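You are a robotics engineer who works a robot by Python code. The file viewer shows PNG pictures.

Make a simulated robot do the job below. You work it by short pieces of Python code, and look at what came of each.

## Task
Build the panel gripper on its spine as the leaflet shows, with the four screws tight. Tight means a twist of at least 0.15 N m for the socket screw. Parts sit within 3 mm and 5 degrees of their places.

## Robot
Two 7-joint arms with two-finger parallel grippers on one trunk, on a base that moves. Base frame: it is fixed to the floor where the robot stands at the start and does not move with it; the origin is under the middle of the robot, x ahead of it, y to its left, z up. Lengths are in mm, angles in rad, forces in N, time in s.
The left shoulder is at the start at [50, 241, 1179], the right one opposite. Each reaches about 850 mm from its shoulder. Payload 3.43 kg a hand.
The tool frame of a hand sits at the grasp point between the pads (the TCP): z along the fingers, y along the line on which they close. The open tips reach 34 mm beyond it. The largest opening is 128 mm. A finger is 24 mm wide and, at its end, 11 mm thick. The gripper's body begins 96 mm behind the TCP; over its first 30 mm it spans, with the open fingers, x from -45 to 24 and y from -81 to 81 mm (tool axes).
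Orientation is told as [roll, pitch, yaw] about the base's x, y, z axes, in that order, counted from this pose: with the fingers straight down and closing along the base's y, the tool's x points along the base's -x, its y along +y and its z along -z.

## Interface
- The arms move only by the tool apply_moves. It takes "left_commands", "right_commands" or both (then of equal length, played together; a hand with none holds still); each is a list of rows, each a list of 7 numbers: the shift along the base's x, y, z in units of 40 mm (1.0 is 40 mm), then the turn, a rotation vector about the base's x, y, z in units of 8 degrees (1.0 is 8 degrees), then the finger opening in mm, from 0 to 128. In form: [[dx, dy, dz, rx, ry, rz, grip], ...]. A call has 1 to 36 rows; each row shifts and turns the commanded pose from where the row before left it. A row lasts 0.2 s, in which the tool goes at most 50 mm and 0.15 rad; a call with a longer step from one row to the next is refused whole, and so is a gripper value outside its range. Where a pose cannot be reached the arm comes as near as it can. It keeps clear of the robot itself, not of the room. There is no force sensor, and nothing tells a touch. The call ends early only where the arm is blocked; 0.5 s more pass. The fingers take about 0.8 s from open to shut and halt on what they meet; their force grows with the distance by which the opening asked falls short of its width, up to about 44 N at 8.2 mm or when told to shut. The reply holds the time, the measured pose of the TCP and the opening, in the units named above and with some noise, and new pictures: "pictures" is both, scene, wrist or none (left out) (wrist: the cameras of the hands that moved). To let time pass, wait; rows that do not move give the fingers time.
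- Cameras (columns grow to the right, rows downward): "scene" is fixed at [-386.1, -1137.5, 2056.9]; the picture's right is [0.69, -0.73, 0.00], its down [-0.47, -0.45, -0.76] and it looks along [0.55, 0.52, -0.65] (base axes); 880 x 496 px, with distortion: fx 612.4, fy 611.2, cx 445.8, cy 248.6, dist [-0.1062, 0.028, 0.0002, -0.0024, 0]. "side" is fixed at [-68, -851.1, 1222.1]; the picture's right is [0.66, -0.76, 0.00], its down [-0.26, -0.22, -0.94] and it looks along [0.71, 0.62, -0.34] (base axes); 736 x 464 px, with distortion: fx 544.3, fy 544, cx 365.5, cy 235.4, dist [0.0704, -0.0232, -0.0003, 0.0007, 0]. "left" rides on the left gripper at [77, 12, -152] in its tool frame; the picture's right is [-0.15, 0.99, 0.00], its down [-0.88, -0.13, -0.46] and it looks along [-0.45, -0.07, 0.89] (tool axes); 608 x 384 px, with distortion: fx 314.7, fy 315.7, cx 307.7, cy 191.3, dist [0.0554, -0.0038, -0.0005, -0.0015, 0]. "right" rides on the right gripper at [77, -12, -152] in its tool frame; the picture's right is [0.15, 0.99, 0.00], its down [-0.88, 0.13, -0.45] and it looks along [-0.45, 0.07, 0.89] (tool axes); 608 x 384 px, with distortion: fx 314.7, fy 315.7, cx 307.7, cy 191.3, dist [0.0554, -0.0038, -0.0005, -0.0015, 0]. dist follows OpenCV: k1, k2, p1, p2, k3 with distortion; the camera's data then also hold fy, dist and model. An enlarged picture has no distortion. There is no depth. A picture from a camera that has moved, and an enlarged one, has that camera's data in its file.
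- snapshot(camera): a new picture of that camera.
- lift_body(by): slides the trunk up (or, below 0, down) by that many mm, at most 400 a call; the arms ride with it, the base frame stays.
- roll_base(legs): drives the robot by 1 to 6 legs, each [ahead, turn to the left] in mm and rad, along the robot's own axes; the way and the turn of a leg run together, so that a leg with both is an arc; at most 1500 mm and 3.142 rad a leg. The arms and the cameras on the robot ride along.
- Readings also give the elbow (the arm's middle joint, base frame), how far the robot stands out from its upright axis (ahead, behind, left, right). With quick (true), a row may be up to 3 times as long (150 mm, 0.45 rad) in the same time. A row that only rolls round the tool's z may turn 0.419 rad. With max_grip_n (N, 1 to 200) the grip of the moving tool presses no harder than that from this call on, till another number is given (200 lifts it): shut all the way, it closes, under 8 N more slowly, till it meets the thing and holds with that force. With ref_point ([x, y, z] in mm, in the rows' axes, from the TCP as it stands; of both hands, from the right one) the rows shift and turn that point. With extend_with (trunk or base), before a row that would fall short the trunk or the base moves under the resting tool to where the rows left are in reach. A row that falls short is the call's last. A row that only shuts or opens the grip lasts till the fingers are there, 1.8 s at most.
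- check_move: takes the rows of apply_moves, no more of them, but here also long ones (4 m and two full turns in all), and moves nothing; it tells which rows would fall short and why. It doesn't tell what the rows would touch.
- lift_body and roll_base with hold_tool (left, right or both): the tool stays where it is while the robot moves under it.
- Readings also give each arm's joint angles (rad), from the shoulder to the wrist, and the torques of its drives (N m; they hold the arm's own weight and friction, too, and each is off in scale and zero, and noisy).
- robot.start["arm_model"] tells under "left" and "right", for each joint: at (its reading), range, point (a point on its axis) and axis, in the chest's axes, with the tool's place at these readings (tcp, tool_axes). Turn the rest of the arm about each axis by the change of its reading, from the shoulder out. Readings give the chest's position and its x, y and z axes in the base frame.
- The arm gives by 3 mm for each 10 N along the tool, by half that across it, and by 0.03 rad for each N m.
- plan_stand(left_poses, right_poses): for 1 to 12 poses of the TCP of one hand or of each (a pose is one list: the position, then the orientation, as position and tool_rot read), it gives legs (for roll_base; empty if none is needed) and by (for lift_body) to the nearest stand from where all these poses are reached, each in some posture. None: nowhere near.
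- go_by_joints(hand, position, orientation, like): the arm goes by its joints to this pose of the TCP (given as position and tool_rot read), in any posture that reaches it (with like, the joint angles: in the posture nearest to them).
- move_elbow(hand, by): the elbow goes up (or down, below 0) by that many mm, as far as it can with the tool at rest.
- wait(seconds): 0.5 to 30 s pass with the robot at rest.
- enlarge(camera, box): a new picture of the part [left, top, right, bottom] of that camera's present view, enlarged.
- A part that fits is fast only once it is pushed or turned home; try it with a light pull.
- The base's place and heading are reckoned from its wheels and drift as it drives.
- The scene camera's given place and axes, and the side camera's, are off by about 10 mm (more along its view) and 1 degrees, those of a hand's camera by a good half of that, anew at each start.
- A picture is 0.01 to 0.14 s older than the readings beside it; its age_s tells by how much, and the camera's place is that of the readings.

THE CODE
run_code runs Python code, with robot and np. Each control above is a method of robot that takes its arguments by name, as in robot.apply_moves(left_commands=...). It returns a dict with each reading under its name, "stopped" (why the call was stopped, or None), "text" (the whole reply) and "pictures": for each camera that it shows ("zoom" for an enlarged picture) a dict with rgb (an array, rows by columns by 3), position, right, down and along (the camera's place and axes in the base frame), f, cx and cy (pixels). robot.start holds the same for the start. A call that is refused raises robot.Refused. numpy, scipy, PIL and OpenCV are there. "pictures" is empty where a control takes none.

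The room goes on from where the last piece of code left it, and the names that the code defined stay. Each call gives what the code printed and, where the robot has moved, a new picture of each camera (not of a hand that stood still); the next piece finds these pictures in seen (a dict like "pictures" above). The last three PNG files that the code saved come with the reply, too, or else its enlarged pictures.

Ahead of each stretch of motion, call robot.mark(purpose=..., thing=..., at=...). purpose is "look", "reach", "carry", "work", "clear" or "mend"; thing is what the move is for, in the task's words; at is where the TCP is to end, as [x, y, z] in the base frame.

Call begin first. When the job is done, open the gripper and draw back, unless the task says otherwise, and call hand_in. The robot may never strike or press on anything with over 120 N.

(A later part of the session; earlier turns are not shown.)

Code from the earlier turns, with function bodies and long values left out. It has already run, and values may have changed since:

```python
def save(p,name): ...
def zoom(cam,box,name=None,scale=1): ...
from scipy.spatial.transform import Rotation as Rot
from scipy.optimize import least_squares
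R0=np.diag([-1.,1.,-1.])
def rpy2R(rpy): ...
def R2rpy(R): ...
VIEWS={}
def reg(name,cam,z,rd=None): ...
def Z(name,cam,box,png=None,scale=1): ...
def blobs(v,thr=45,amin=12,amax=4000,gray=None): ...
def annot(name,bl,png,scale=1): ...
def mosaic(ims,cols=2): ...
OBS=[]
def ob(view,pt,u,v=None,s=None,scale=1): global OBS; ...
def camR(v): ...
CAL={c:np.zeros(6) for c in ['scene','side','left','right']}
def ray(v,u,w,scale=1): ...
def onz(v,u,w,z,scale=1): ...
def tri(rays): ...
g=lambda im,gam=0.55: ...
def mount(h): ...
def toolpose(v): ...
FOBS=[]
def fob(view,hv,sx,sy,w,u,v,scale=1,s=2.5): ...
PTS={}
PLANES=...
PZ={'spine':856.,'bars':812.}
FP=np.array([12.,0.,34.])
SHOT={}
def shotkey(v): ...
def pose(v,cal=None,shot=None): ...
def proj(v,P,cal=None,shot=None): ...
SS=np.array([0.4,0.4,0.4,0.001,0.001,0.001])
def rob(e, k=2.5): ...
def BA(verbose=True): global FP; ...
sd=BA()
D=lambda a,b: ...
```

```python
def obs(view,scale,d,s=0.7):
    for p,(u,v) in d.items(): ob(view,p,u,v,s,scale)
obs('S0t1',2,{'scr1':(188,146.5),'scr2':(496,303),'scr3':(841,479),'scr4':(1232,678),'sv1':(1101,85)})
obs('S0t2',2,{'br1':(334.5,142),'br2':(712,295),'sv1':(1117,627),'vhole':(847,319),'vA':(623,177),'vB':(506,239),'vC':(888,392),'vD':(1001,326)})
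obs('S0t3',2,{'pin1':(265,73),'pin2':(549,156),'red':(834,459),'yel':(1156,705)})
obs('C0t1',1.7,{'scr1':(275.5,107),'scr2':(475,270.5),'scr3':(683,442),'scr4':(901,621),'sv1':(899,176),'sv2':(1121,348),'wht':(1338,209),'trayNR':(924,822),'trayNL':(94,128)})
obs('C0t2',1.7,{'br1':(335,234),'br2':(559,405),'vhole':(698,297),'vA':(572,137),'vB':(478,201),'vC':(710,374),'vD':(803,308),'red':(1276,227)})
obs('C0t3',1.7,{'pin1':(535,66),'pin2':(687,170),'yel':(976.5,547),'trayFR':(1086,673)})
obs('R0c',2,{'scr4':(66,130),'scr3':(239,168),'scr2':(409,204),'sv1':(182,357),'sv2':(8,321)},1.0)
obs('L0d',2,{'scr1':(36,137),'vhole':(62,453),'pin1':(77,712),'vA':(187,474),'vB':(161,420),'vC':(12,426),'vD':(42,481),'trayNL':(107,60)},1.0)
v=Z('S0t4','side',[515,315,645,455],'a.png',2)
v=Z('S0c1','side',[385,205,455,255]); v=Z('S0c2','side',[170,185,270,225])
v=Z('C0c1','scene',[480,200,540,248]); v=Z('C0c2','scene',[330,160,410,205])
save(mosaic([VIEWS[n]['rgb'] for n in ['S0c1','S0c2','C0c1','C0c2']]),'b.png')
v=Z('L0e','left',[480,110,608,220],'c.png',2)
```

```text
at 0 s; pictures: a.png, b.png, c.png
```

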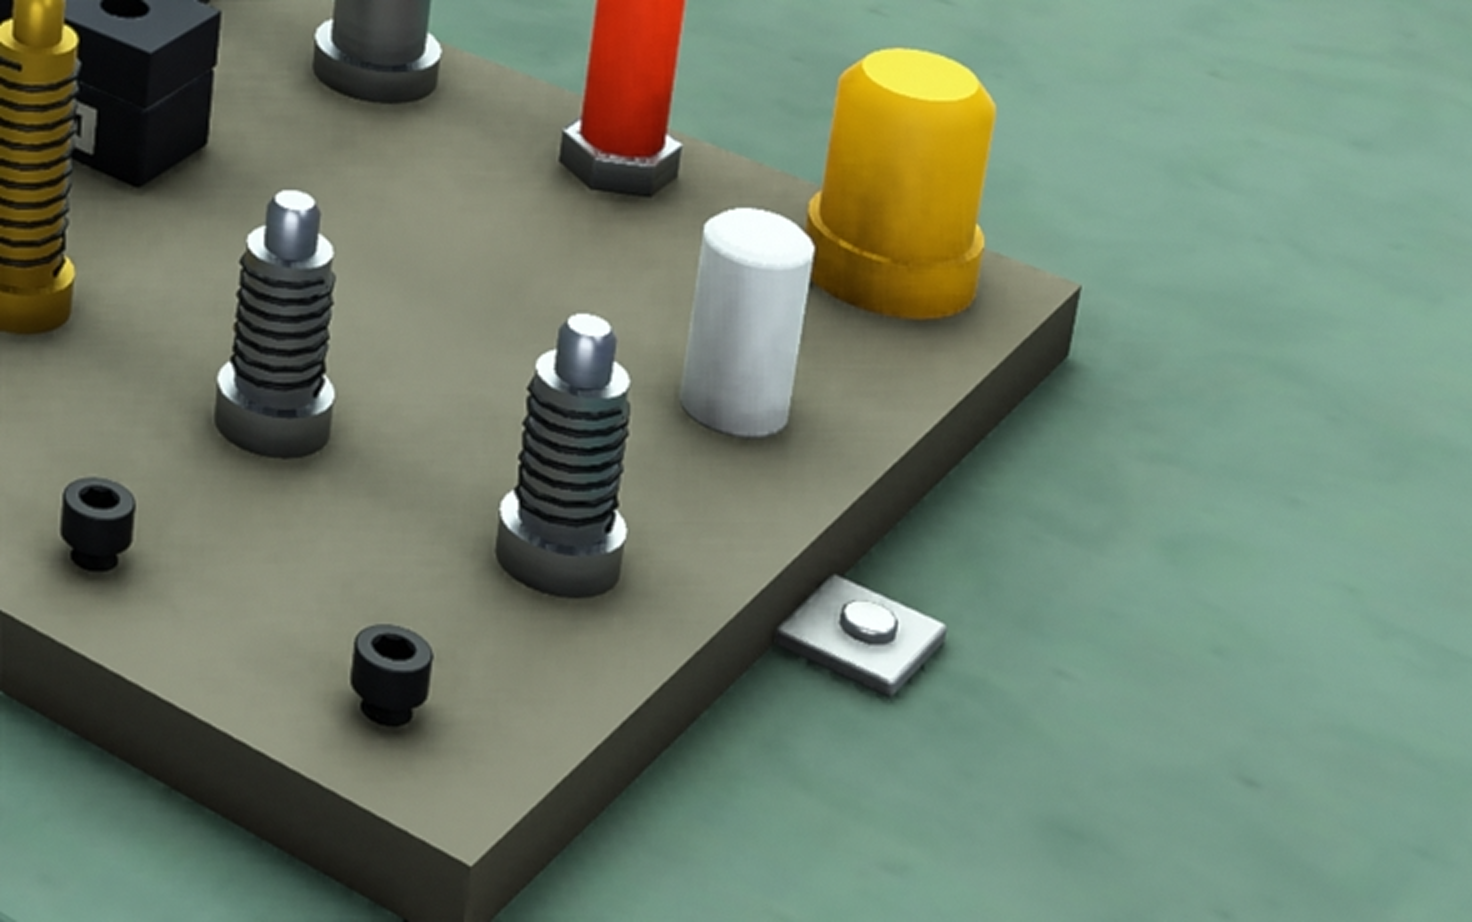

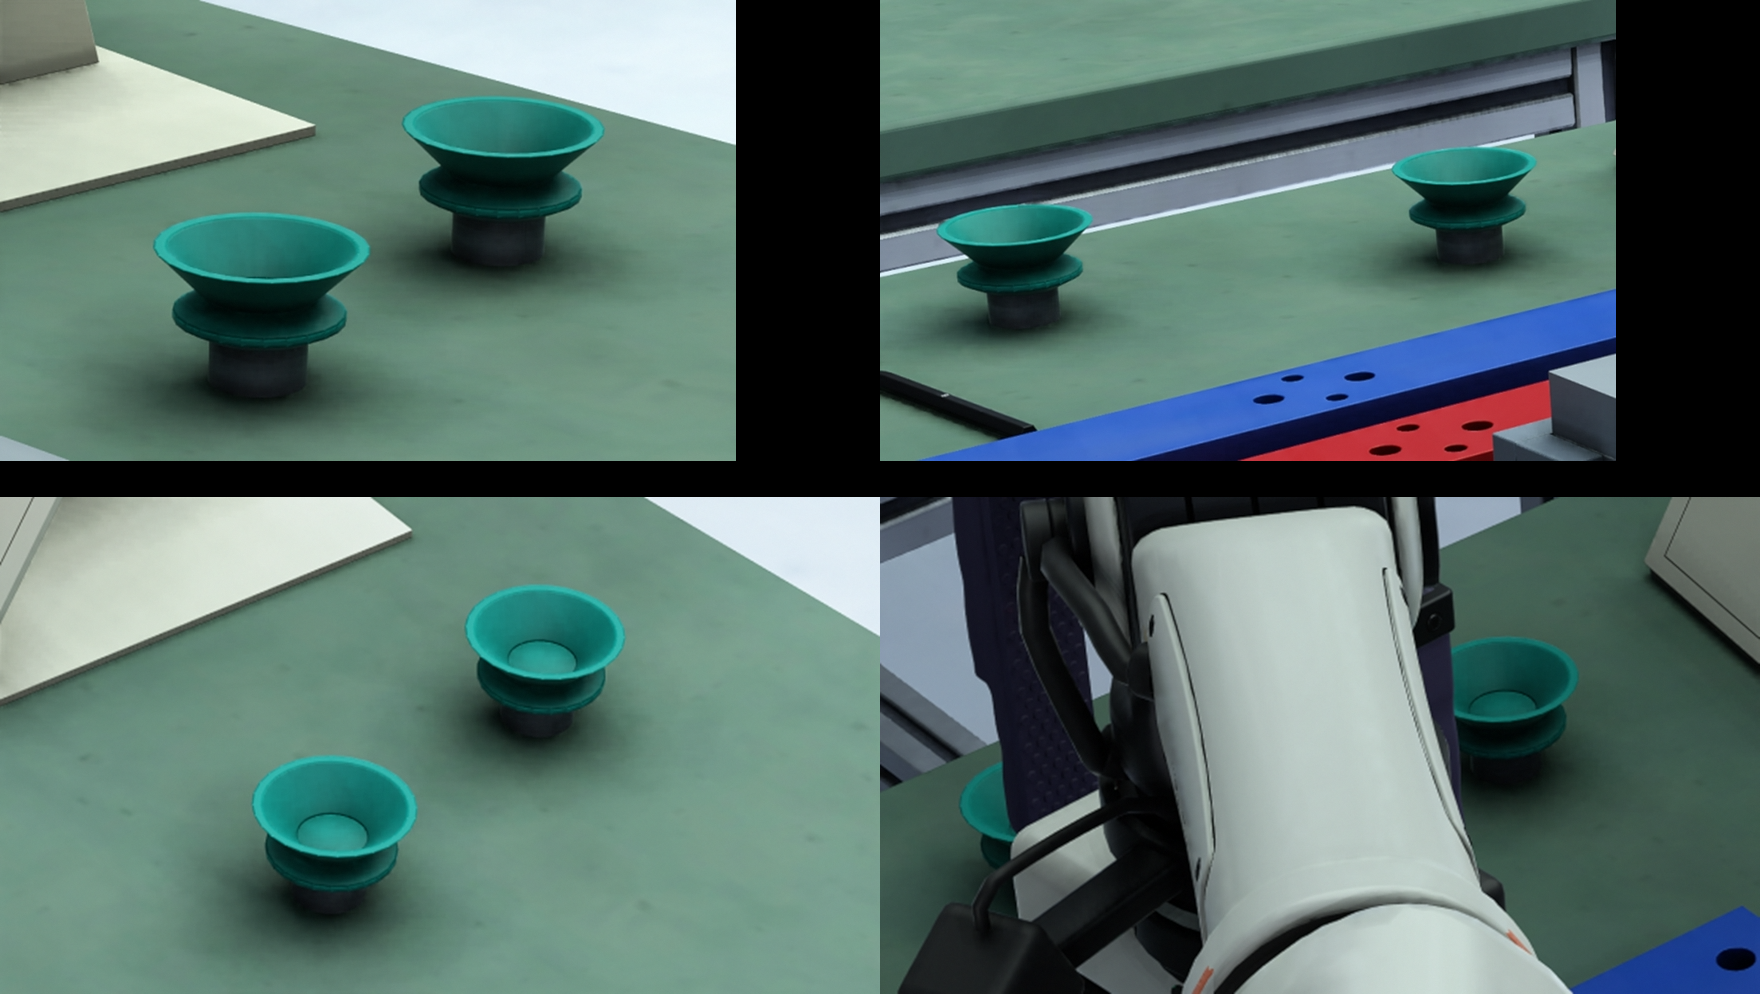

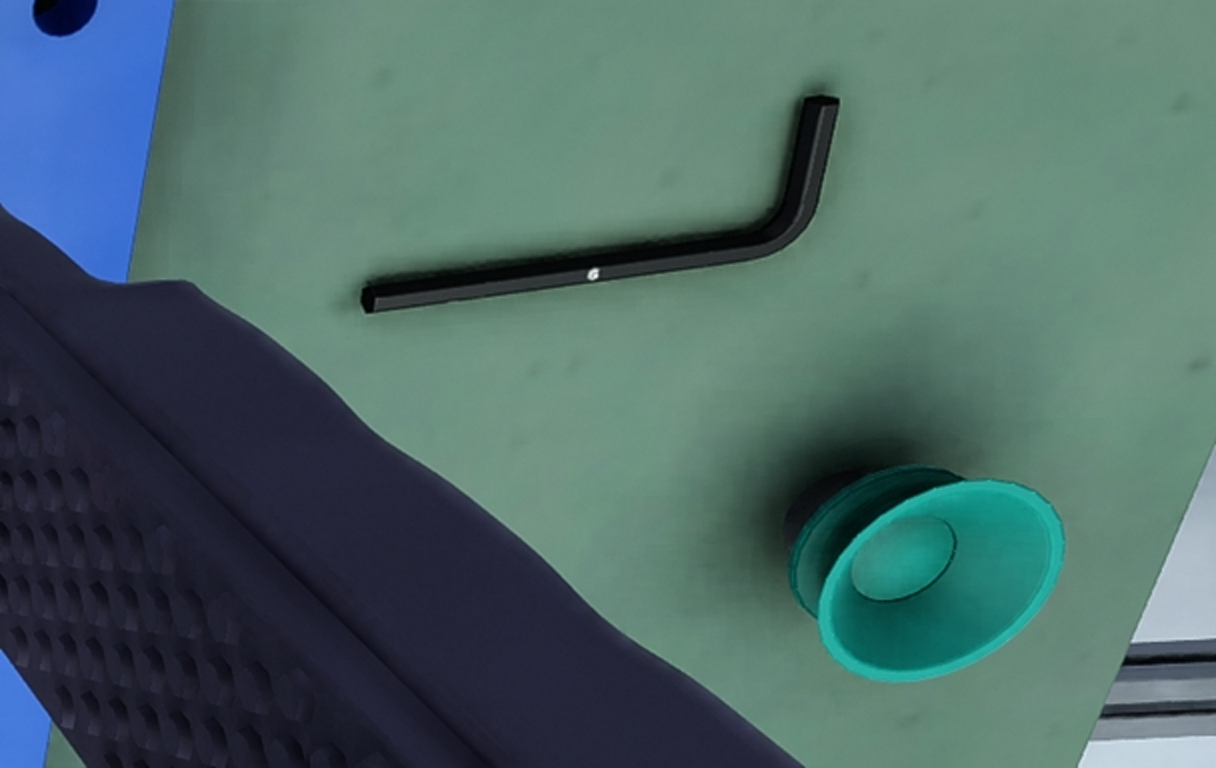

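```python
obs('S0t4',2,{'sv2':(589,326),'wht':(759,236),'yel':(922,74),'trayNR':(471,866),'trayFR':(1082,286),'scr4':(395,646)})
obs('S0c1',1,{'cup1':(261.5,247),'cup2':(503,127)},1.0)
obs('S0c2',1,{'cup3':(1015-880,225),'cup4':(1464-880,166)},1.0)
obs('C0c1',1,{'cup1':(334.5,806-497),'cup2':(545,632-497)},1.0)
obs('C0c2',1,{'cup4':(1505-880,680-497)},2.5)
obs('L0e',2,{'cup3':(941,579)},1.5)
PLANES['scr']=['scr1','scr2','scr3','scr4']; PZ['scr']=830.
PLANES['tray']=['trayNR','trayNL','trayFR']; PZ['tray']=815.
PLANES['cups']=['cup1','cup2','cup3','cup4']; PZ['cups']=830.
PLANES['valve']=['vA','vB','vC','vD','vhole']; PZ['valve']=850.
sd=BA()
for p in PTS: print(p,PTS[p],sd[p])
def zat(view,u,v,xy,scale=1):
    C,d=ray(view,u,v,scale); t=((np.array(xy[:2])-C[:2])@d[:2])/(d[:2]@d[:2]); P=C+d*t
    return round(P[2],2),round(float(np.linalg.norm(P[:2]-xy[:2])),2)
def mmpp(view,P,scale=1):
    v=VIEWS[view]; C,R=pose(v); return ((P-C)@R)[2]/v['f']/scale
def rim(view,u,v,P,rad,scale=1):
    # z of a rim point nearest to the camera
    C,R=pose(VIEWS[view]); h=(C-P)[:2]; h/=np.linalg.norm(h); return zat(view,u,v,P[:2]+h*rad,scale)
m=mmpp('S0t1',PTS['scr4'],2); print('screw head d',107*m,'shank',68*m,'head bottom',rim('S0t1',1225,761,PTS['scr4'],6.5,2),'tray',rim('S0t1',1222,781,PTS['scr4'],4,2))
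print('tray bottom',zat('S0t4',466,920,PTS['trayNR'],2),zat('S0t4',1069,357,PTS['trayFR'],2))
m=mmpp('S0t2',PTS['br2'],2); print('brass peg',82*m,'body',131*m,'spring',146*m,'collar',174*m,'shoulder',zat('S0t2',707,372,PTS['br2'],2),'collar top',zat('S0t2',680,738,PTS['br2'],2))
print('silver shoulder',zat('S0t2',1111,706,PTS['sv1'],2))
m=mmpp('S0t3',PTS['pin2'],2); print('pin d',118*m,'collar',155*m,'cone start',zat('S0t3',535,278,PTS['pin2'],2))
m=mmpp('S0t3',PTS['red'],2); print('red d',107*m)
m=mmpp('S0t4',PTS['yel'],2); print('yel d',157*m,'collar',177*m)
m=mmpp('S0t4',PTS['wht'],2); print('wht d',111*m)
m=mmpp('S0c1',PTS['cup1']); print('cup rim',216*m,'bellows',174*m,'foot',99*m,'bellow z',zat('S0c1',259.5,316,PTS['cup1']),'foot bottom',rim('S0c1',257,399,PTS['cup1'],9))
print('valve',D('vA','vB'),D('vB','vC'),D('vC','vD'),D('vD','vA'))
m=mmpp('S0b',PTS['sRn']); print('spine holes: screw',32*m,'pin',49*mmpp('S0b',PTS['pinR']),'yel',61*mmpp('S0b',PTS['hyel']),'red',44*mmpp('S0b',PTS['hred']),'dowel',23*m)
cR=(PTS['sRn']+PTS['sRf'])/2; cL=(PTS['sLn']+PTS['sLf'])/2; ey=(cL-cR)/np.linalg.norm(cL-cR)
print('dowel top',zat('S0b',1236-880,181,cR+13*ey),zat('S0b',1311-880,208,cR-13*ey))
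b0=onz('S0c',431,471,PZ['bars'],1.5); b1=onz('S0c',359,433,PZ['bars'],1.5); print('red corners',b0,b1,np.linalg.norm(b0-b1),zat('S0c',434,520,b0,1.5))
b0=onz('S0c',217,445,PZ['bars'],1.5); b1=onz('S0c',153,409,PZ['bars'],1.5); print('blue corners',b0,b1,np.linalg.norm(b0-b1),zat('S0c',220,492,b0,1.5))
print('bar holes',23*mmpp('S0c',PTS['b_near']),42/1.5*mmpp('S0c',PTS['b_near']),30/1.5*mmpp('S0c',PTS['r_sn']),21/1.5*mmpp('S0c',PTS['r_dR']))
```

```text
cost 25.2 n 364 FP [11.71  0.51 34.02] {'spine': 875.0979933833129, 'bars': 827.1951188552168, 'scr': 828.7993610368864, 'tray': 815.5498076325114, 'cups': 832.9344435117315, 'valve': 849.8078973655172}
scene [-3.08  1.27 -4.2 ] [ 0.63 -0.44 -0.18] sd [3.29 3.59 5.37] [0.12 0.12 0.11]
side [-4.45 -3.28 -3.23] [0.51 0.23 0.06] sd [1.46 1.13 2.69] [0.07 0.09 0.07]
left [ -3.1    3.07 -11.59] [-0.78 -0.36 -0.25] sd [0.41 0.69 1.11] [0.16 0.1  0.08]
right [-1.04 -1.84 13.66] [ 0.3  -0.04 -0.87] sd [0.39 0.54 1.07] [0.12 0.1  0.08]
b_dR [626.23 152.46 827.2 ] [1.39 1.19 1.31]
b_far [756.62 153.64 827.2 ] [1.8  1.38 1.31]
b_near [498.08 176.77 827.21] [0.98 1.15 1.3 ]
b_sf [643.5  164.17 827.2 ] [1.49 1.41 1.31]
b_sn [611.78 167.   827.2 ] [1.39 1.4  1.31]
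hred [ 605.62 -207.2   875.1 ] [1.12 0.62 1.17]
hyel [ 601.42 -256.96  875.09] [1.12 0.67 1.17]
pinL [622.39 -11.96 875.1 ] [1.14 0.66 1.17]
pinR [ 592.72 -358.62  875.1 ] [1.13 0.9  1.17]
r_dL [622.85 112.76 827.2 ] [1.28 0.99 1.31]
r_dR [620.71  87.09 827.19] [1.24 0.9  1.31]
r_far [716.11  91.84 827.19] [1.64 1.01 1.31]
r_near [527.37 108.07 827.2 ] [1.01 0.96 1.3 ]
r_sf [637.66  98.48 827.19] [1.3  0.96 1.31]
r_sn [605.96 101.35 827.19] [1.23 0.99 1.31]
sLf [634.57 -57.13 875.09] [1.18 0.61 1.17]
sLn [602.75 -54.35 875.1 ] [1.07 0.58 1.16]
sRf [ 612.55 -316.18  875.1 ] [1.19 0.81 1.17]
sRn [ 580.56 -313.33  875.1 ] [1.07 0.78 1.16]
vh [ 610.32 -153.33  875.09] [1.1  0.56 1.16]
vk [ 613.74 -113.52  875.1 ] [1.11 0.56 1.16]
br1 [ 517.2  -473.73  888.33] [1.19 1.25 1.22]
br2 [ 512.63 -533.27  887.79] [1.23 1.4  1.23]
cup1 [ 850.67 -180.44  832.94] [2.23 1.13 1.52]
cup2 [ 968.02 -170.95  832.93] [2.76 1.36 1.52]
cup3 [656.38 376.03 832.94] [1.7  2.21 1.52]
cup4 [806.48 320.07 832.93] [2.13 2.15 1.52]
pin1 [ 657.06 -485.81  928.02] [1.47 1.3  1.17]
pin2 [ 652.12 -545.57  928.  ] [1.72 1.5  1.24]
red [ 646.63 -605.45  888.  ] [1.69 1.66 1.31]
scr1 [ 457.88 -468.05  828.81] [1.   1.18 1.28]
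scr2 [ 452.71 -527.92  828.8 ] [1.02 1.35 1.28]
scr3 [ 447.42 -587.83  828.8 ] [1.05 1.53 1.28]
scr4 [ 442.33 -647.83  828.79] [1.09 1.71 1.28]
sv1 [ 507.04 -593.32  866.1 ] [1.18 1.56 1.22]
sv2 [ 502.45 -652.97  865.42] [1.22 1.76 1.25]
trayFR [ 663.48 -697.69  815.56] [1.98 1.98 1.4 ]
trayNL [ 435.3  -436.37  815.55] [0.99 1.11 1.4 ]
trayNR [ 415.19 -675.53  815.54] [1.15 1.79 1.4 ]
vA [ 601.83 -469.37  849.82] [1.33 1.22 1.27]
vB [ 574.33 -466.83  849.79] [1.24 1.2  1.27]
vC [ 569.19 -530.14  849.8 ] [1.27 1.38 1.27]
vD [ 596.27 -532.71  849.81] [1.36 1.4  1.27]
vhole [ 584.12 -515.65  849.82] [1.31 1.34 1.27]
wht [ 571.29 -659.42  854.95] [1.58 1.81 1.41]
yel [ 641.79 -665.57  863.  ] [1.84 1.86 1.38]
screw head d 13.876577508893506 shank 8.818759538362228 head bottom (np.float64(820.65), 0.34) tray (np.float64(815.64), 0.26)
tray bottom (np.float64(804.64), 0.23) (np.float64(798.6), 0.05)
brass peg 10.282924529139569 body 16.427598942893702 spring 18.308621722614355 collar 21.81986424475957 shoulder (np.float64(876.96), 0.07) collar top (np.float64(823.95), 0.05)
silver shoulder (np.float64(855.29), 0.19)
pin d 21.455140324231955 collar 28.18259957844028 cone start (np.float64(903.89), 0.18)
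red d 18.792450872353758
yel d 32.206015221626366 collar 36.30869231992272
wht d 21.425747021355846
cup rim 51.76536718594864 bellows 41.69987912201418 foot 23.725793293559793 bellow z (np.float64(815.45), 0.03) foot bottom (np.float64(797.49), 0.07)
valve 27.62 63.53 27.2 63.58
spine holes: screw 8.015345437568927 pin 12.016293350236662 yel 16.108498454921722 red 12.024472412391827 dowel 5.761029533252666
dowel top (np.float64(885.55), 0.01) (np.float64(885.62), 0.12)
red corners [505.93  87.84 827.2 ] [510.38 132.84 827.2 ] 45.215846321157265 (np.float64(811.57), 0.62)
blue corners [476.32 156.25 827.2 ] [480.68 200.45 827.2 ] 44.41165294198648 (np.float64(812.01), 0.83)
bar holes 10.733861779415143 13.067309992331479 9.579163244892033 6.715411364335197
at 0 s; pictures: none, as the robot has not moved
```

```python
v=Z('C0r','scene',[140,260,560,496],'a.png',1.6)
v=Z('S0r','side',[0,200,420,464],'b.png',1.6)
zt=798
for nm,(u,w) in {'NL':(286,208),'NR':(569,456),'FR':(720,316)}.items(): print(nm,onz('raw0scene',u,w,zt))
print(onz('raw0side',97,228,zt))
def P6(p,rpy=(0,0,0)): return [float(x) for x in p]+[float(x) for x in rpy]
yaw=-0.086
print(robot.plan_stand(left_poses=[P6([622,100,850],(0,0,yaw)),P6([628,166,850],(0,0,yaw)),P6([619,-56,930],(0,0,yaw)),P6([596,-315,930],(0,0,yaw)),P6([806,320,850]),P6([748,-67,1000])],
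  right_poses=[P6([442,-648,850],(0,0,yaw)),P6([642,-666,870],(0,0,yaw)),P6([748,-67,950],(0,0,yaw)),P6([622,-12,980],(0,0,yaw)),P6([850,-180,850])])['text'])
```

```text
NL [463.02 468.37 798.  ]
NR [ 349.75 -815.35  798.  ]
FR [1020.89 -875.23  798.  ]
[463.03 466.53 798.  ]
legs: None
by: None
at 0 s; pictures: scene, side, a.png, b.png
```

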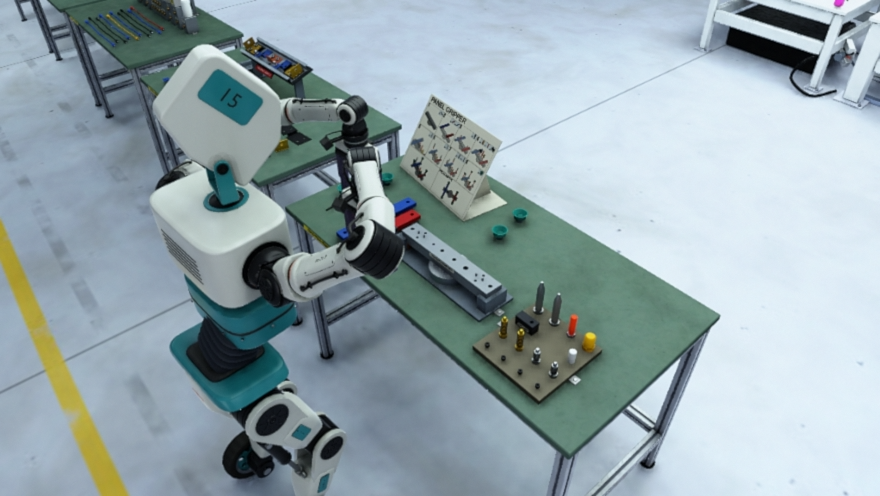

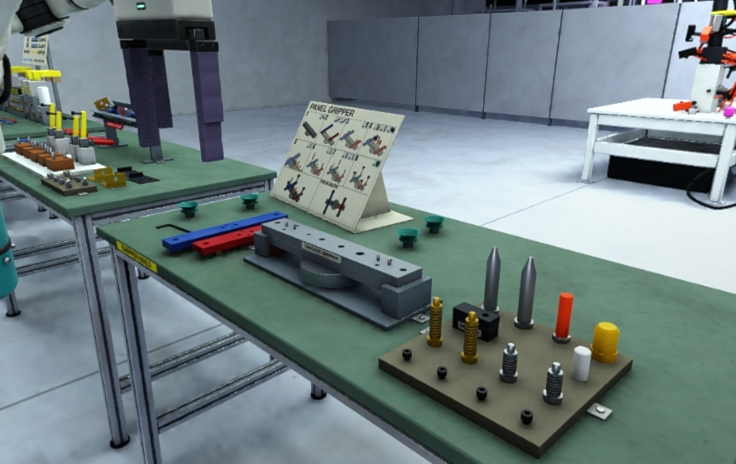

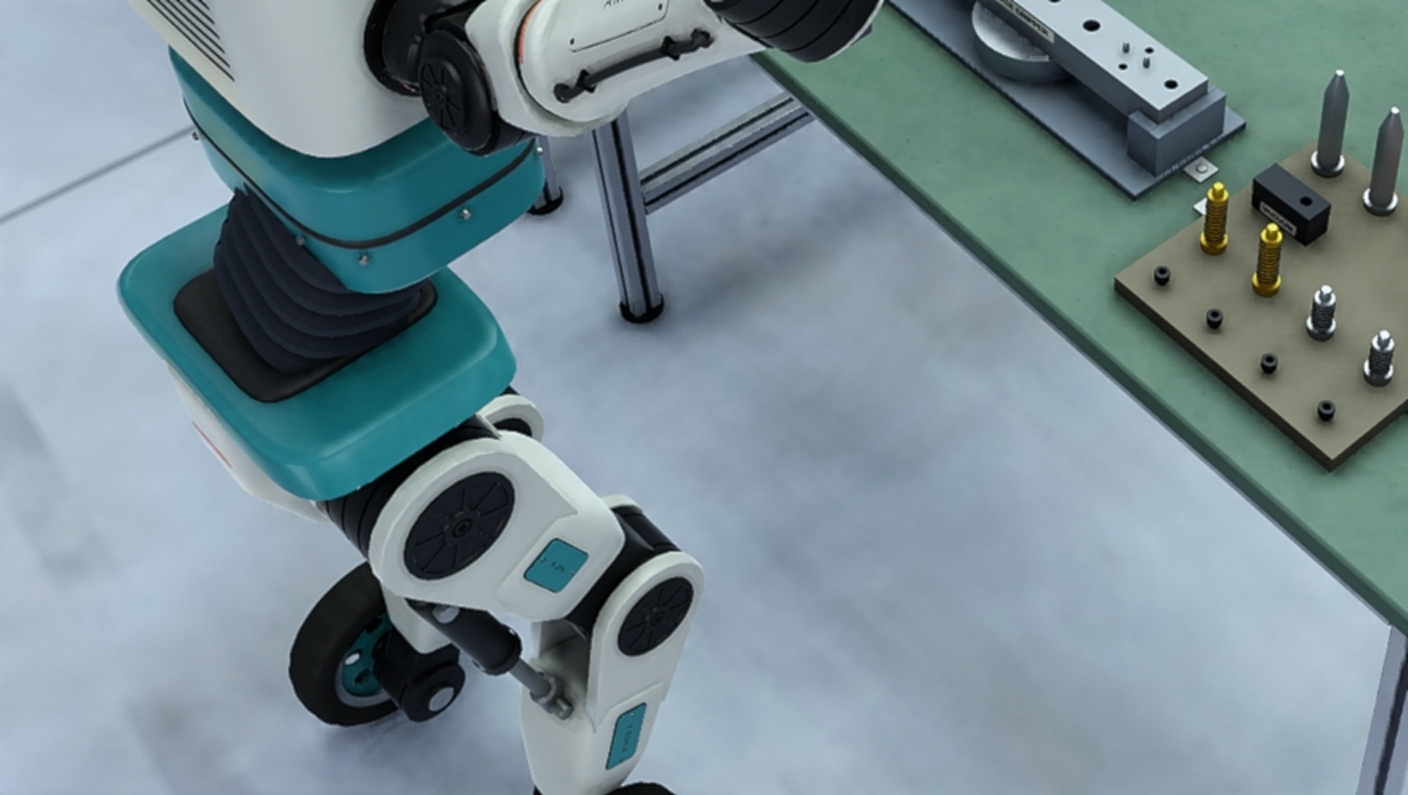

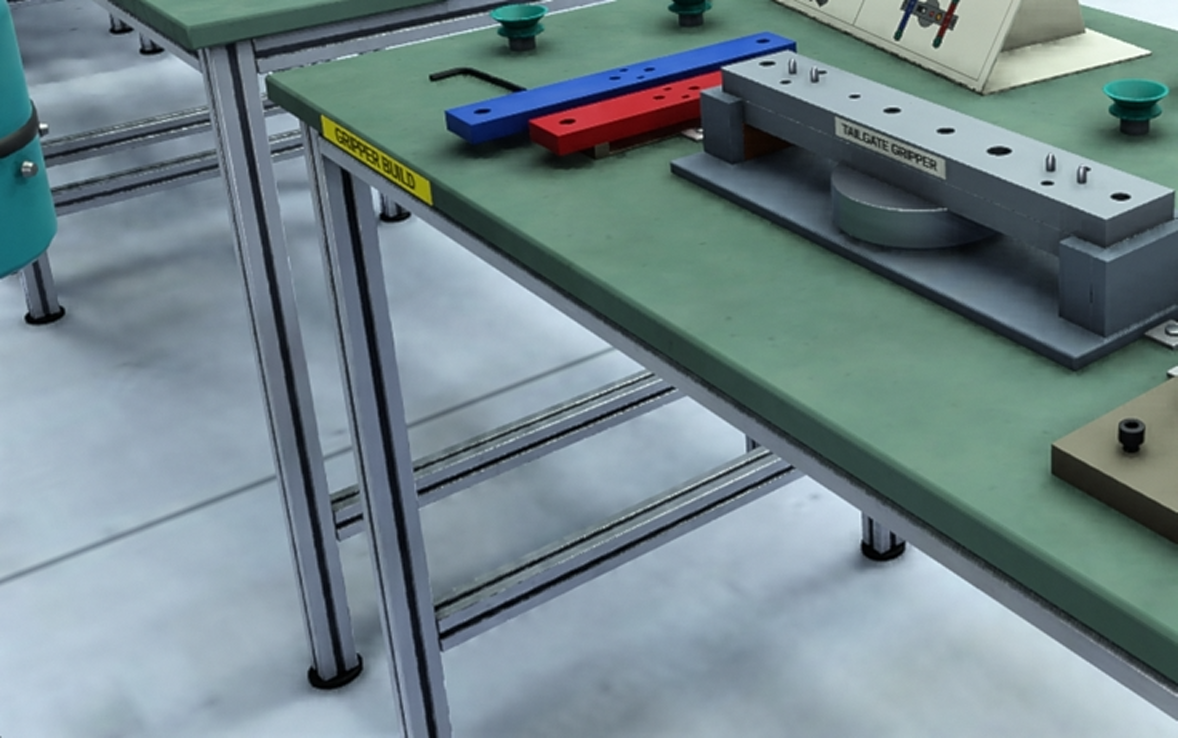

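```python
def ony(v,u,w,y,scale=1):
    C,d=ray(v,u,w,scale); return C+d*(y-C[1])/d[1]
for y in(-100,0,100): print('chest',ony('S0r',56,230,y,1.6),ony('S0r',1,275,y,1.6))
for z in(600,650,700,750,800): print(z,'pelvis RR',onz('C0r',305,480,z,1.6),'RL',onz('C0r',120,280,z,1.6),'FR',onz('C0r',512,352,z,1.6))
for y in(-200,-250,-300): print('knee',ony('C0r',703,580,y,1.6),'hip',ony('C0r',460,527,y,1.6))
print('wheel L',onz('C0r',335,720,20,1.6))
AM=robot.start['arm_model']
def fk(h,q):
    m=AM[h]; R=np.eye(3); t=np.zeros(3); P=[];A=[]
    for i in range(7):
        a=np.array(m['axis'][i]); a=a/np.linalg.norm(a); p=np.array(m['point'][i])
        P.append(R@p+t); A.append(R@a)
        Ri=Rot.from_rotvec(a*(q[i]-m['at'][i])).as_matrix()
        t=R@(p-Ri@p)+t; R=R@Ri
    T=np.array(m['tool_axes']).T
    return R@np.array(m['tcp'])+t,R@T,np.array(P),np.array(A)
def ik(h,p,R,q0,chest=(0,0,1179),hd=0,wq=0.01):
    Rb=Rot.from_euler('z',hd).as_matrix(); pl=Rb.T@(np.array(p)-chest); Rl=Rb.T@R
    rg=np.array(AM[h]['range']); q0=np.clip(q0,rg[:,0]+.011,rg[:,1]-.011)
    def f(q):
        t,T,_,_=fk(h,q); return np.concatenate([t-pl,200*Rot.from_matrix(Rl.T@T).as_rotvec(),wq*100*(q-q0)])
    s=least_squares(f,q0,bounds=(rg[:,0]+.01,rg[:,1]-.01)); return s.x,np.linalg.norm(s.fun[:6])
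for h in('left','right'):
    t,T,P,A=fk(h,robot.start[h+'_joint angles']); print(t,np.linalg.norm(P[3]-P[1]),np.linalg.norm(P[5]-P[3]),np.linalg.norm(t-P[5]))
qr=np.array(robot.start['right_joint angles']); ql=np.array(robot.start['left_joint angles'])
ch=np.array([225,-10,1179]); hd=-0.086
for nm,p in {'redbar':(622,100,850),'redplace':(596,-315,915),'scr1':(458,-468,855),'scr4':(442,-648,855),'sRn':(580,-313,925),'sLf':(634,-57,925),'yel':(642,-666,870),'bfar':(748,-67,990),'bnear':(489,-44,990),'rnear':(502,-306,960),'cup1':(850,-180,850)}.items():
    q,e=ik('right',p,rpy2R([0,0,-0.086]),qr,ch,hd); print(nm,q,round(e,1),fk('right',q)[2][3])
```

```text
chest [ 128.17 -100.    936.67] [ 103.23 -100.    923.21]
chest [154.95   0.   898.01] [126.67   0.   882.74]
chest [181.72 100.   859.34] [150.11 100.   842.28]
600 pelvis RR [-86.04  41.49 600.  ] RL [-89.4  376.21 600.  ] FR [122.09  29.13 600.  ]
650 pelvis RR [-96.49   1.06 650.  ] RL [-99.75 324.3  650.  ] FR [104.49 -10.88 650.  ]
700 pelvis RR [-106.95  -39.37  700.  ] RL [-110.09  272.4   700.  ] FR [ 86.9  -50.89 700.  ]
750 pelvis RR [-117.41  -79.81  750.  ] RL [-120.43  220.49  750.  ] FR [ 69.31 -90.9  750.  ]
800 pelvis RR [-127.87 -120.24  800.  ] RL [-130.77  168.59  800.  ] FR [  51.72 -130.9   800.  ]
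knee [ 143.28 -200.    448.17] hip [ -55.64 -200.    743.72]
knee [ 114.8  -250.    534.01] hip [ -73.53 -250.    813.81]
knee [  86.31 -300.    619.86] hip [ -91.41 -300.    883.9 ]
wheel L [-107.02  204.78   20.  ]
[440.1  -10.68 -62.82] 310.6548861375135 300.68145862783535 236.00004237656134
[ 288.24 -236.7   -48.56] 310.7233653705435 300.6717811219285 236.0001059307085
redbar [-1.14  2.56  0.95  2.2  -1.56  0.53 -1.6 ] 213.6 [ 297.97 -399.    100.64]
redplace [-0.85  2.31  0.56  2.06 -1.31  1.   -2.23] 0.0 [ 225.09 -462.18  130.44]
scr1 [-0.2   2.12 -0.53  2.22 -1.5   0.67 -2.63] 0.0 [  97.51 -511.56  145.41]
scr4 [ 0.45  1.88 -1.05  1.81 -1.57  0.96 -2.99] 36.1 [  24.34 -541.5    75.21]
sRn [-0.8   2.28  0.56  2.13 -1.32  1.02 -2.2 ] 0.0 [ 212.33 -469.76  133.84]
sLf [-1.14  2.56  1.07  2.07 -1.39  0.91 -1.78] 82.7 [ 297.78 -397.99  102.68]
yel [-1.14  1.94  0.68  1.28 -1.45  1.09 -2.99] 48.8 [ 170.12 -525.16   37.82]
bfar [-1.14  2.56  1.17  1.79 -1.28  1.   -2.03] 101.4 [ 297.46 -397.24  104.55]
bnear [-1.14  2.56  1.37  2.37 -1.3   1.13 -1.42] 59.9 [ 296.46 -396.23  108.36]
rnear [-0.55  2.09  0.5   2.42 -1.35  1.18 -2.07] 0.0 [ 149.98 -505.9   128.19]
cup1 [-1.14  2.56  0.74  1.62 -1.23  0.62 -2.34] 134.6 [ 297.87 -401.32   97.15]
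at 0 s; pictures: none, as the robot has not moved
```

```python
def rel(p,b): return Rot.from_euler('z',-b[2]).apply(np.array(p,float)-[b[0],b[1],0])
CMD={h:[np.array(toolpose('L0a' if h=='left' else 'R0a')[0]),np.array(toolpose('L0a' if h=='left' else 'R0a')[1])] for h in('left','right')}
GRIP={'left':128,'right':128}
def row(p0,R0_,p1,R1,g): return list((p1-p0)/40)+list(np.degrees(Rot.from_matrix(R1@R0_.T).as_rotvec())/8)+[g]
def chk(h,poses,g=60):
    p,R=CMD[h]; rows=[]
    for (p1,R1) in poses:
        p1=np.array(p1,float); rows.append([float(x) for x in row(p,R,p1,R1,g)]); p,R=p1,R1
    return robot.check_move(**{h+'_commands':rows})['text']
b=(220,-10,-0.086)
for nm,p in {'redbar':(622,100,850),'scr4':(442,-648,855),'sLf':(634,-57,925),'yel':(642,-666,870),'bfar':(748,-67,990),'bnear':(489,-44,990),'rnear':(502,-306,960),'cup1':(850,-180,850)}.items():
    print(nm,rel(p,b),chk('right',[(rel(p,b),R0)]))
for nm,p in {'bluebar':(628,166,850),'blueplace':(619,-56,915),'cup4':(806,320,850),'bfar':(748,-67,1010),'bnear':(489,-44,1010)}.items():
    print(nm,rel(p,b),chk('left',[(rel(p,b),R0)]))
```

```text
redbar [391.07 144.12 850.  ] right hand would fall short: row 1 (row 1: joint 1, 2 at its end (1 is at the shoulder); short by 304.0 mm and 0.0 rad; another posture of the arm reaches the last pose; with extend_with the robot looks for a place from which the rows are in reach)
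scr4 [ 275.98 -616.57  855.  ] right hand would fall short: row 1 (row 1: joint 1, 7 at its end (1 is at the shoulder); short by 117.0 mm and 0.0 rad; another posture of the arm reaches the last pose; with extend_with the robot looks for a place from which the rows are in reach)
sLf [416.51 -11.27 925.  ] right hand would fall short: row 1 (row 1: joint 1, 2 at its end (1 is at the shoulder); short by 137.0 mm and 0.0 rad; no clear posture reaches the last pose from here; it does with the base 100.0 mm ahead and 0.0 to the left; it does with the tool turned by [0.192, -0.192, 0.0] rad about the base axes; with extend_with the robot looks for a place from which the rows are in reach)
yel [ 476.79 -617.33  870.  ] right hand would fall short: row 1 (row 1: joint 7 at its end (1 is at the shoulder); short by 129.0 mm and 0.0 rad; another posture of the arm reaches the last pose; with extend_with the robot looks for a place from which the rows are in reach)
bfar [530.94 -11.44 990.  ] right hand would fall short: row 1 (row 1: joint 1, 2 at its end (1 is at the shoulder); short by 171.0 mm and 0.0 rad; the last pose is in reach with the trunk moved by -100.0 mm; with extend_with the robot looks for a place from which the rows are in reach)
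bnear [270.93 -10.77 990.  ] right hand would fall short: row 1 (row 1: joint 1, 2 at its end (1 is at the shoulder); short by 98.0 mm and 0.0 rad; another posture of the arm reaches the last pose; with extend_with the robot looks for a place from which the rows are in reach)
rnear [ 306.38 -270.68  960.  ] every row is in reach
cup1 [ 642.27 -115.26  850.  ] right hand would fall short: row 1 (row 1: joint 1, 2 at its end (1 is at the shoulder); short by 208.0 mm and 0.0 rad; another posture of the arm reaches the last pose; with extend_with the robot looks for a place from which the rows are in reach)
bluebar [391.37 210.39 850.  ] every row is in reach
blueplace [401.48 -11.56 915.  ] every row is in reach
cup4 [555.49 379.11 850.  ] every row is in reach
bfar [ 530.94  -11.44 1010.  ] every row is in reach
bnear [ 270.93  -10.77 1010.  ] every row is in reach
at 0 s; pictures: scene, side
```

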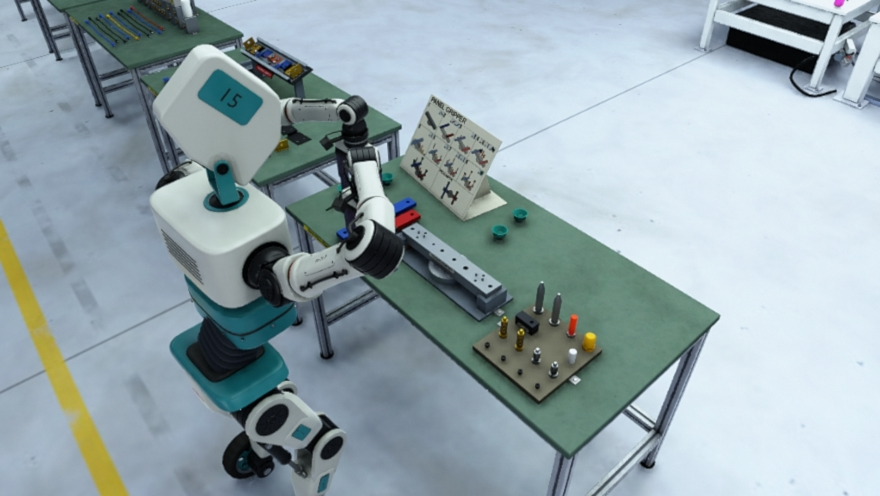

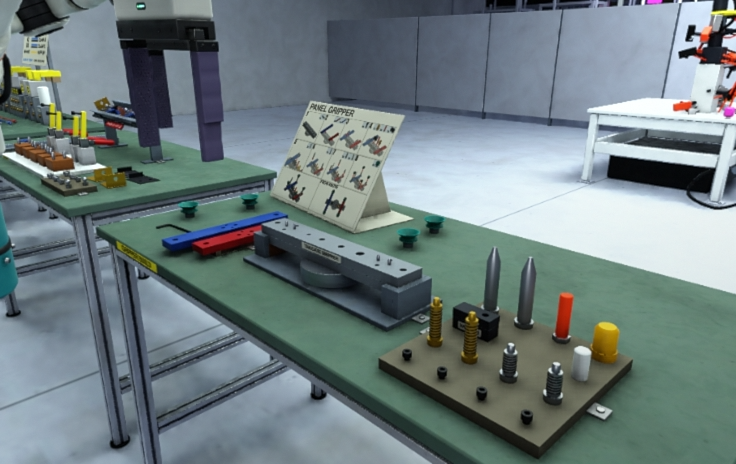

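```python
rng=np.random.default_rng(0)
ch=np.array([220,-10,1179]); hd=-0.086
rg=np.array(AM['right']['range'])
def sols(h,p,R,n=40):
    out=[]; rg=np.array(AM[h]['range'])
    for i in range(n):
        q0=rng.uniform(rg[:,0],rg[:,1]); q,e=ik(h,p,R,q0,ch,hd,0.001)
        if e<0.5: out.append((q,fk(h,q)[2][3]))
    return out
S=sols('right',(596,-315,925),rpy2R([0,0,-0.086]),80)
for q,e in sorted(S,key=lambda s:-s[1][2]):
    if e[2]>-120: print(q,e)
```

```text
[-0.69  2.56  0.31  2.04 -1.04  0.77 -2.39] [ 231.2  -407.56  189.76]
[-0.69  2.56  0.31  2.04 -1.04  0.77 -2.39] [ 231.2  -407.56  189.76]
[-0.69  2.56  0.31  2.04  2.11 -0.77  0.76] [ 231.25 -407.54  189.72]
[-0.69  2.56  0.31  2.04  2.11 -0.77  0.76] [ 231.25 -407.54  189.72]
[-0.72  2.49  0.37  2.04  2.03 -0.84  0.8 ] [ 229.14 -423.9   176.19]
[-0.76  2.42  0.45  2.04  1.96 -0.91  0.84] [ 227.03 -439.27  161.06]
[ 2.3   0.83 -2.56  2.04  1.86 -1.03  0.9 ] [ 223.56 -462.32  132.26]
[ 2.3   0.83 -2.56  2.04 -1.29  1.03 -2.25] [ 223.48 -462.45  132.14]
[ 2.3   0.83 -2.56  2.04 -1.29  1.03 -2.25] [ 223.48 -462.45  132.14]
[ 2.05  0.99 -2.22  2.04 -1.44  1.25 -2.19] [ 217.93 -491.89   73.87]
[ 1.82  1.06 -1.93  2.04  1.62 -1.39  0.96] [ 215.14 -501.95   35.19]
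[ 1.74  1.07 -1.84  2.04 -1.55  1.43 -2.18] [ 214.29 -503.82   23.21]
[ 1.57  1.08 -1.63  2.04  1.54 -1.52  0.96] [ 212.95 -505.67   -1.16]
[ 1.45  1.08 -1.49  2.04  1.51 -1.58  0.96] [ 212.09 -505.58  -18.2 ]
[ 1.38  1.08 -1.4   2.04 -1.65  1.61 -2.19] [ 211.54 -505.02  -28.35]
[ 1.17  1.05 -1.16  2.04 -1.72  1.72 -2.2 ] [ 210.36 -500.69  -58.76]
[ 0.87  0.93 -0.77  2.04 -1.85  1.92 -2.24] [ 209.09 -481.71 -115.53]
at 0 s; pictures: none, as the robot has not moved
```

```python
for x in(260,245,230,215):
    for yw in(0,1.57,-1.57):
        print(x,yw,chk('left',[((x,44,990),rpy2R([0,0,yw]))])[:150])
print(chk('left',[((380,60,915),rpy2R([0,0,0]))]+[((380,60,915),rpy2R([0,0,-a])) for a in np.arange(0.4,4.5,0.4)]))
print(chk('left',[((380,60,915),rpy2R([0,0,0]))]+[((380,60,915),rpy2R([0,0,a])) for a in np.arange(0.4,2.5,0.4)]))
ch=np.array([235,0,1179]); hd=0
qs=np.array([1.9,0.7,-1.9,2.0,-1.4,1.3,-1.9])
for nm,p,yw in [('redbar',(622,100,850),-.086),('over',(600,-250,1050),-.086),('redplace',(596,-315,915),-.086),('scr4',(442,-648,855),-1.66),('yel',(642,-666,870),-1.66),('bfar',(748,-67,990),-1.66),('bnear',(489,-44,990),-1.66),('rnear',(502,-306,960),-1.66),('cup1',(850,-180,850),-1.66)]:
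    q,e=ik('right',p,rpy2R([0,0,yw]),qs,ch,hd); print(nm,q,round(e,1),fk('right',q)[2][3])
q1,_=ik('right',(600,-200,1060),rpy2R([0,0,-.086]),qs,ch,hd)
for s in np.linspace(0,1,11):
    t,T,P,A=fk('right',qr+(q1-qr)*s); print(round(s,1),t+ch,T[:,2],P[3]+ch)
```

```text
260 0 every row is in reach
260 1.57 every row is in reach
260 -1.57 every row is in reach
245 0 left hand would fall short: row 1 (row 1: the arm would meet the robot's body; short by 5.0 mm and 0.0 rad; the last pose is in reach with the trunk m
245 1.57 every row is in reach
245 -1.57 every row is in reach
230 0 left hand would fall short: row 1 (row 1: the arm would meet the robot's body; short by 22.0 mm and 0.0 rad; the last pose is in reach with the trunk 
230 1.57 every row is in reach
230 -1.57 every row is in reach
215 0 left hand would fall short: row 1 (row 1: the arm would meet the robot's body; short by 40.0 mm and 0.0 rad; the last pose is in reach with the trunk 
215 1.57 left hand would fall short: row 1 (row 1: the arm would meet the robot's body; short by 17.0 mm and 0.105 rad; no clear posture reaches the last pose 
215 -1.57 left hand would fall short: row 1 (row 1: the arm would meet the robot's body; short by 17.0 mm and 0.105 rad; no clear posture reaches the last pose 
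every row is in reach
left hand would fall short: row 7 (row 7: joint 3, 7 at its end (1 is at the shoulder); short by 2.0 mm and 0.401 rad; another posture of the arm reaches the last pose; with extend_with the robot looks for a place from which the rows are in reach)
redbar [ 1.62 -0.13 -1.92  1.42 -1.47  1.22 -1.53] 0.0 [ 354.92 -181.72    7.08]
over [ 2.12  1.05 -1.83  2.12 -1.23  1.62 -2.01] 0.0 [ 199.21 -499.93   85.42]
redplace [ 1.89  1.26 -2.03  2.17 -1.58  1.39 -2.17] 0.0 [ 158.97 -530.86   26.83]
scr4 [ 1.64  2.   -1.88  1.64 -1.62  1.32 -1.83] 0.0 [ -60.04 -531.36  -13.86]
yel [ 1.7   1.31 -2.06  0.96 -1.33  1.3  -1.88] 0.0 [ 146.55 -536.43    3.16]
bfar [ 1.94  0.26 -1.98  1.38 -1.15  1.36 -0.49] 0.0 [ 336.51 -304.01  102.51]
bnear [ 2.41  0.21 -2.06  2.29 -0.99  0.91  0.19] 0.0 [ 261.86 -288.1   222.39]
rnear [ 1.94  1.5  -1.87  2.5  -1.49  1.59 -0.48] 1.6 [  91.38 -548.91    9.67]
cup1 [ 1.56  0.27 -1.96  0.82 -1.3   1.28 -0.97] 0.0 [ 353.9  -304.85  -11.44]
0.0 [ 523.24 -236.7  1130.44] [ 0. -0. -1.] [ 344.62 -478.72 1370.13]
0.1 [ 531.41 -276.99 1135.99] [ 0.06  0.09 -0.99] [ 301.58 -505.26 1341.77]
0.2 [ 535.3  -303.34 1131.41] [ 0.1   0.2  -0.97] [ 274.78 -526.38 1301.71]
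0.3 [ 540.46 -312.55 1119.33] [ 0.13  0.31 -0.94] [ 267.22 -541.33 1257.07]
0.4 [ 549.03 -304.52 1104.63] [ 0.12  0.42 -0.9 ] [ 278.93 -549.6  1215.66]
0.5 [ 559.67 -282.36 1091.54] [ 0.09  0.49 -0.87] [ 306.95 -551.   1184.71]
0.6 [ 569.48 -251.9  1081.71] [ 0.03  0.51 -0.86] [ 345.78 -545.68 1169.76]
0.7 [ 576.55 -220.83 1074.15] [-0.03  0.47 -0.88] [ 388.32 -534.1  1173.75]
0.8 [ 581.73 -197.34 1067.17] [-0.06  0.37 -0.93] [ 426.96 -516.93 1196.76]
0.9 [ 588.39 -188.72 1061.05] [-0.05  0.21 -0.98] [ 454.78 -495.01 1236.05]
1.0 [ 600. -200. 1060.] [ 0.  0. -1.] [ 466.44 -469.24 1286.65]
at 0 s; pictures: scene, side
```

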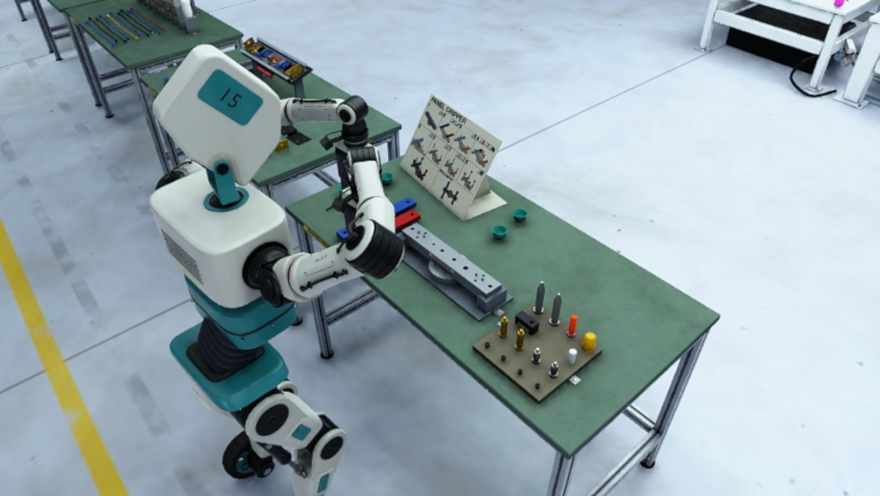

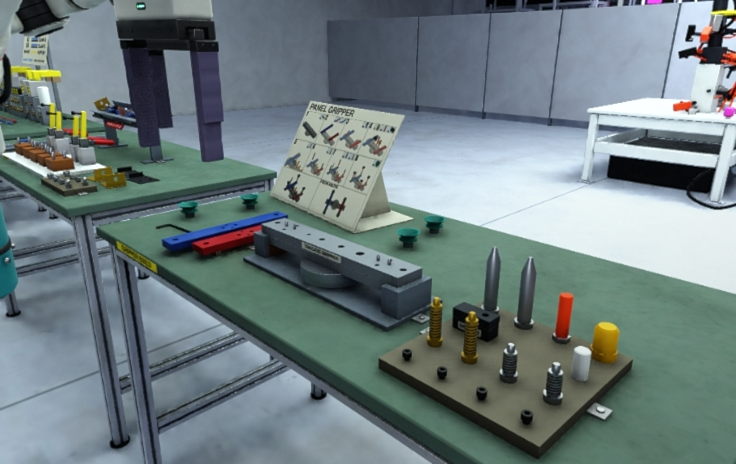

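```python
for n,v in VIEWS.items(): v['ep']=0
robot.mark(purpose='reach',thing='blue bar',at=[660,-11,1116])
r=robot.roll_base(legs=[[220,0]]); print(r['text']); LAST=r
```

```text
time_s: 2.0
left_position: [659.7, -10.5, 1116.0]
left_tool_rot: [-0.001, 0.0, 0.001]
left_width: 128.1
left_joint angles: [1.88, 0.138, -1.422, 1.382, 1.845, -1.808, 1.3]
left_joint torques: [13.87, 2.59, 5.72, -1.0, -0.01, -0.27, -0.26]
left_elbow: [559.7, 264.2, 1276.0]
right_position: [507.5, -236.3, 1130.7]
right_tool_rot: [0.001, 0.0, -0.002]
right_width: 128.0
right_joint angles: [-0.234, 2.224, 0.792, 2.236, -0.787, 1.511, -2.157]
right_joint torques: [5.37, 3.86, 3.28, -4.54, 0.08, 0.09, -0.1]
right_elbow: [330.5, -481.3, 1367.7]
trunk travel left (down, up): [-350.0, 51.0]
robot x, y, heading: [220.0, 1.3, -0.007]
stands out: [486.0, 280.0, 325.0, 549.0]
chest position: [218.3, 1.6, 1178.9]
chest axes: [[1.0, 0.0, -0.0004], [0.0, 1.0, 0.0], [0.0004, 0.0, 1.0]]
at 2 s; pictures: scene, right, left, side
```

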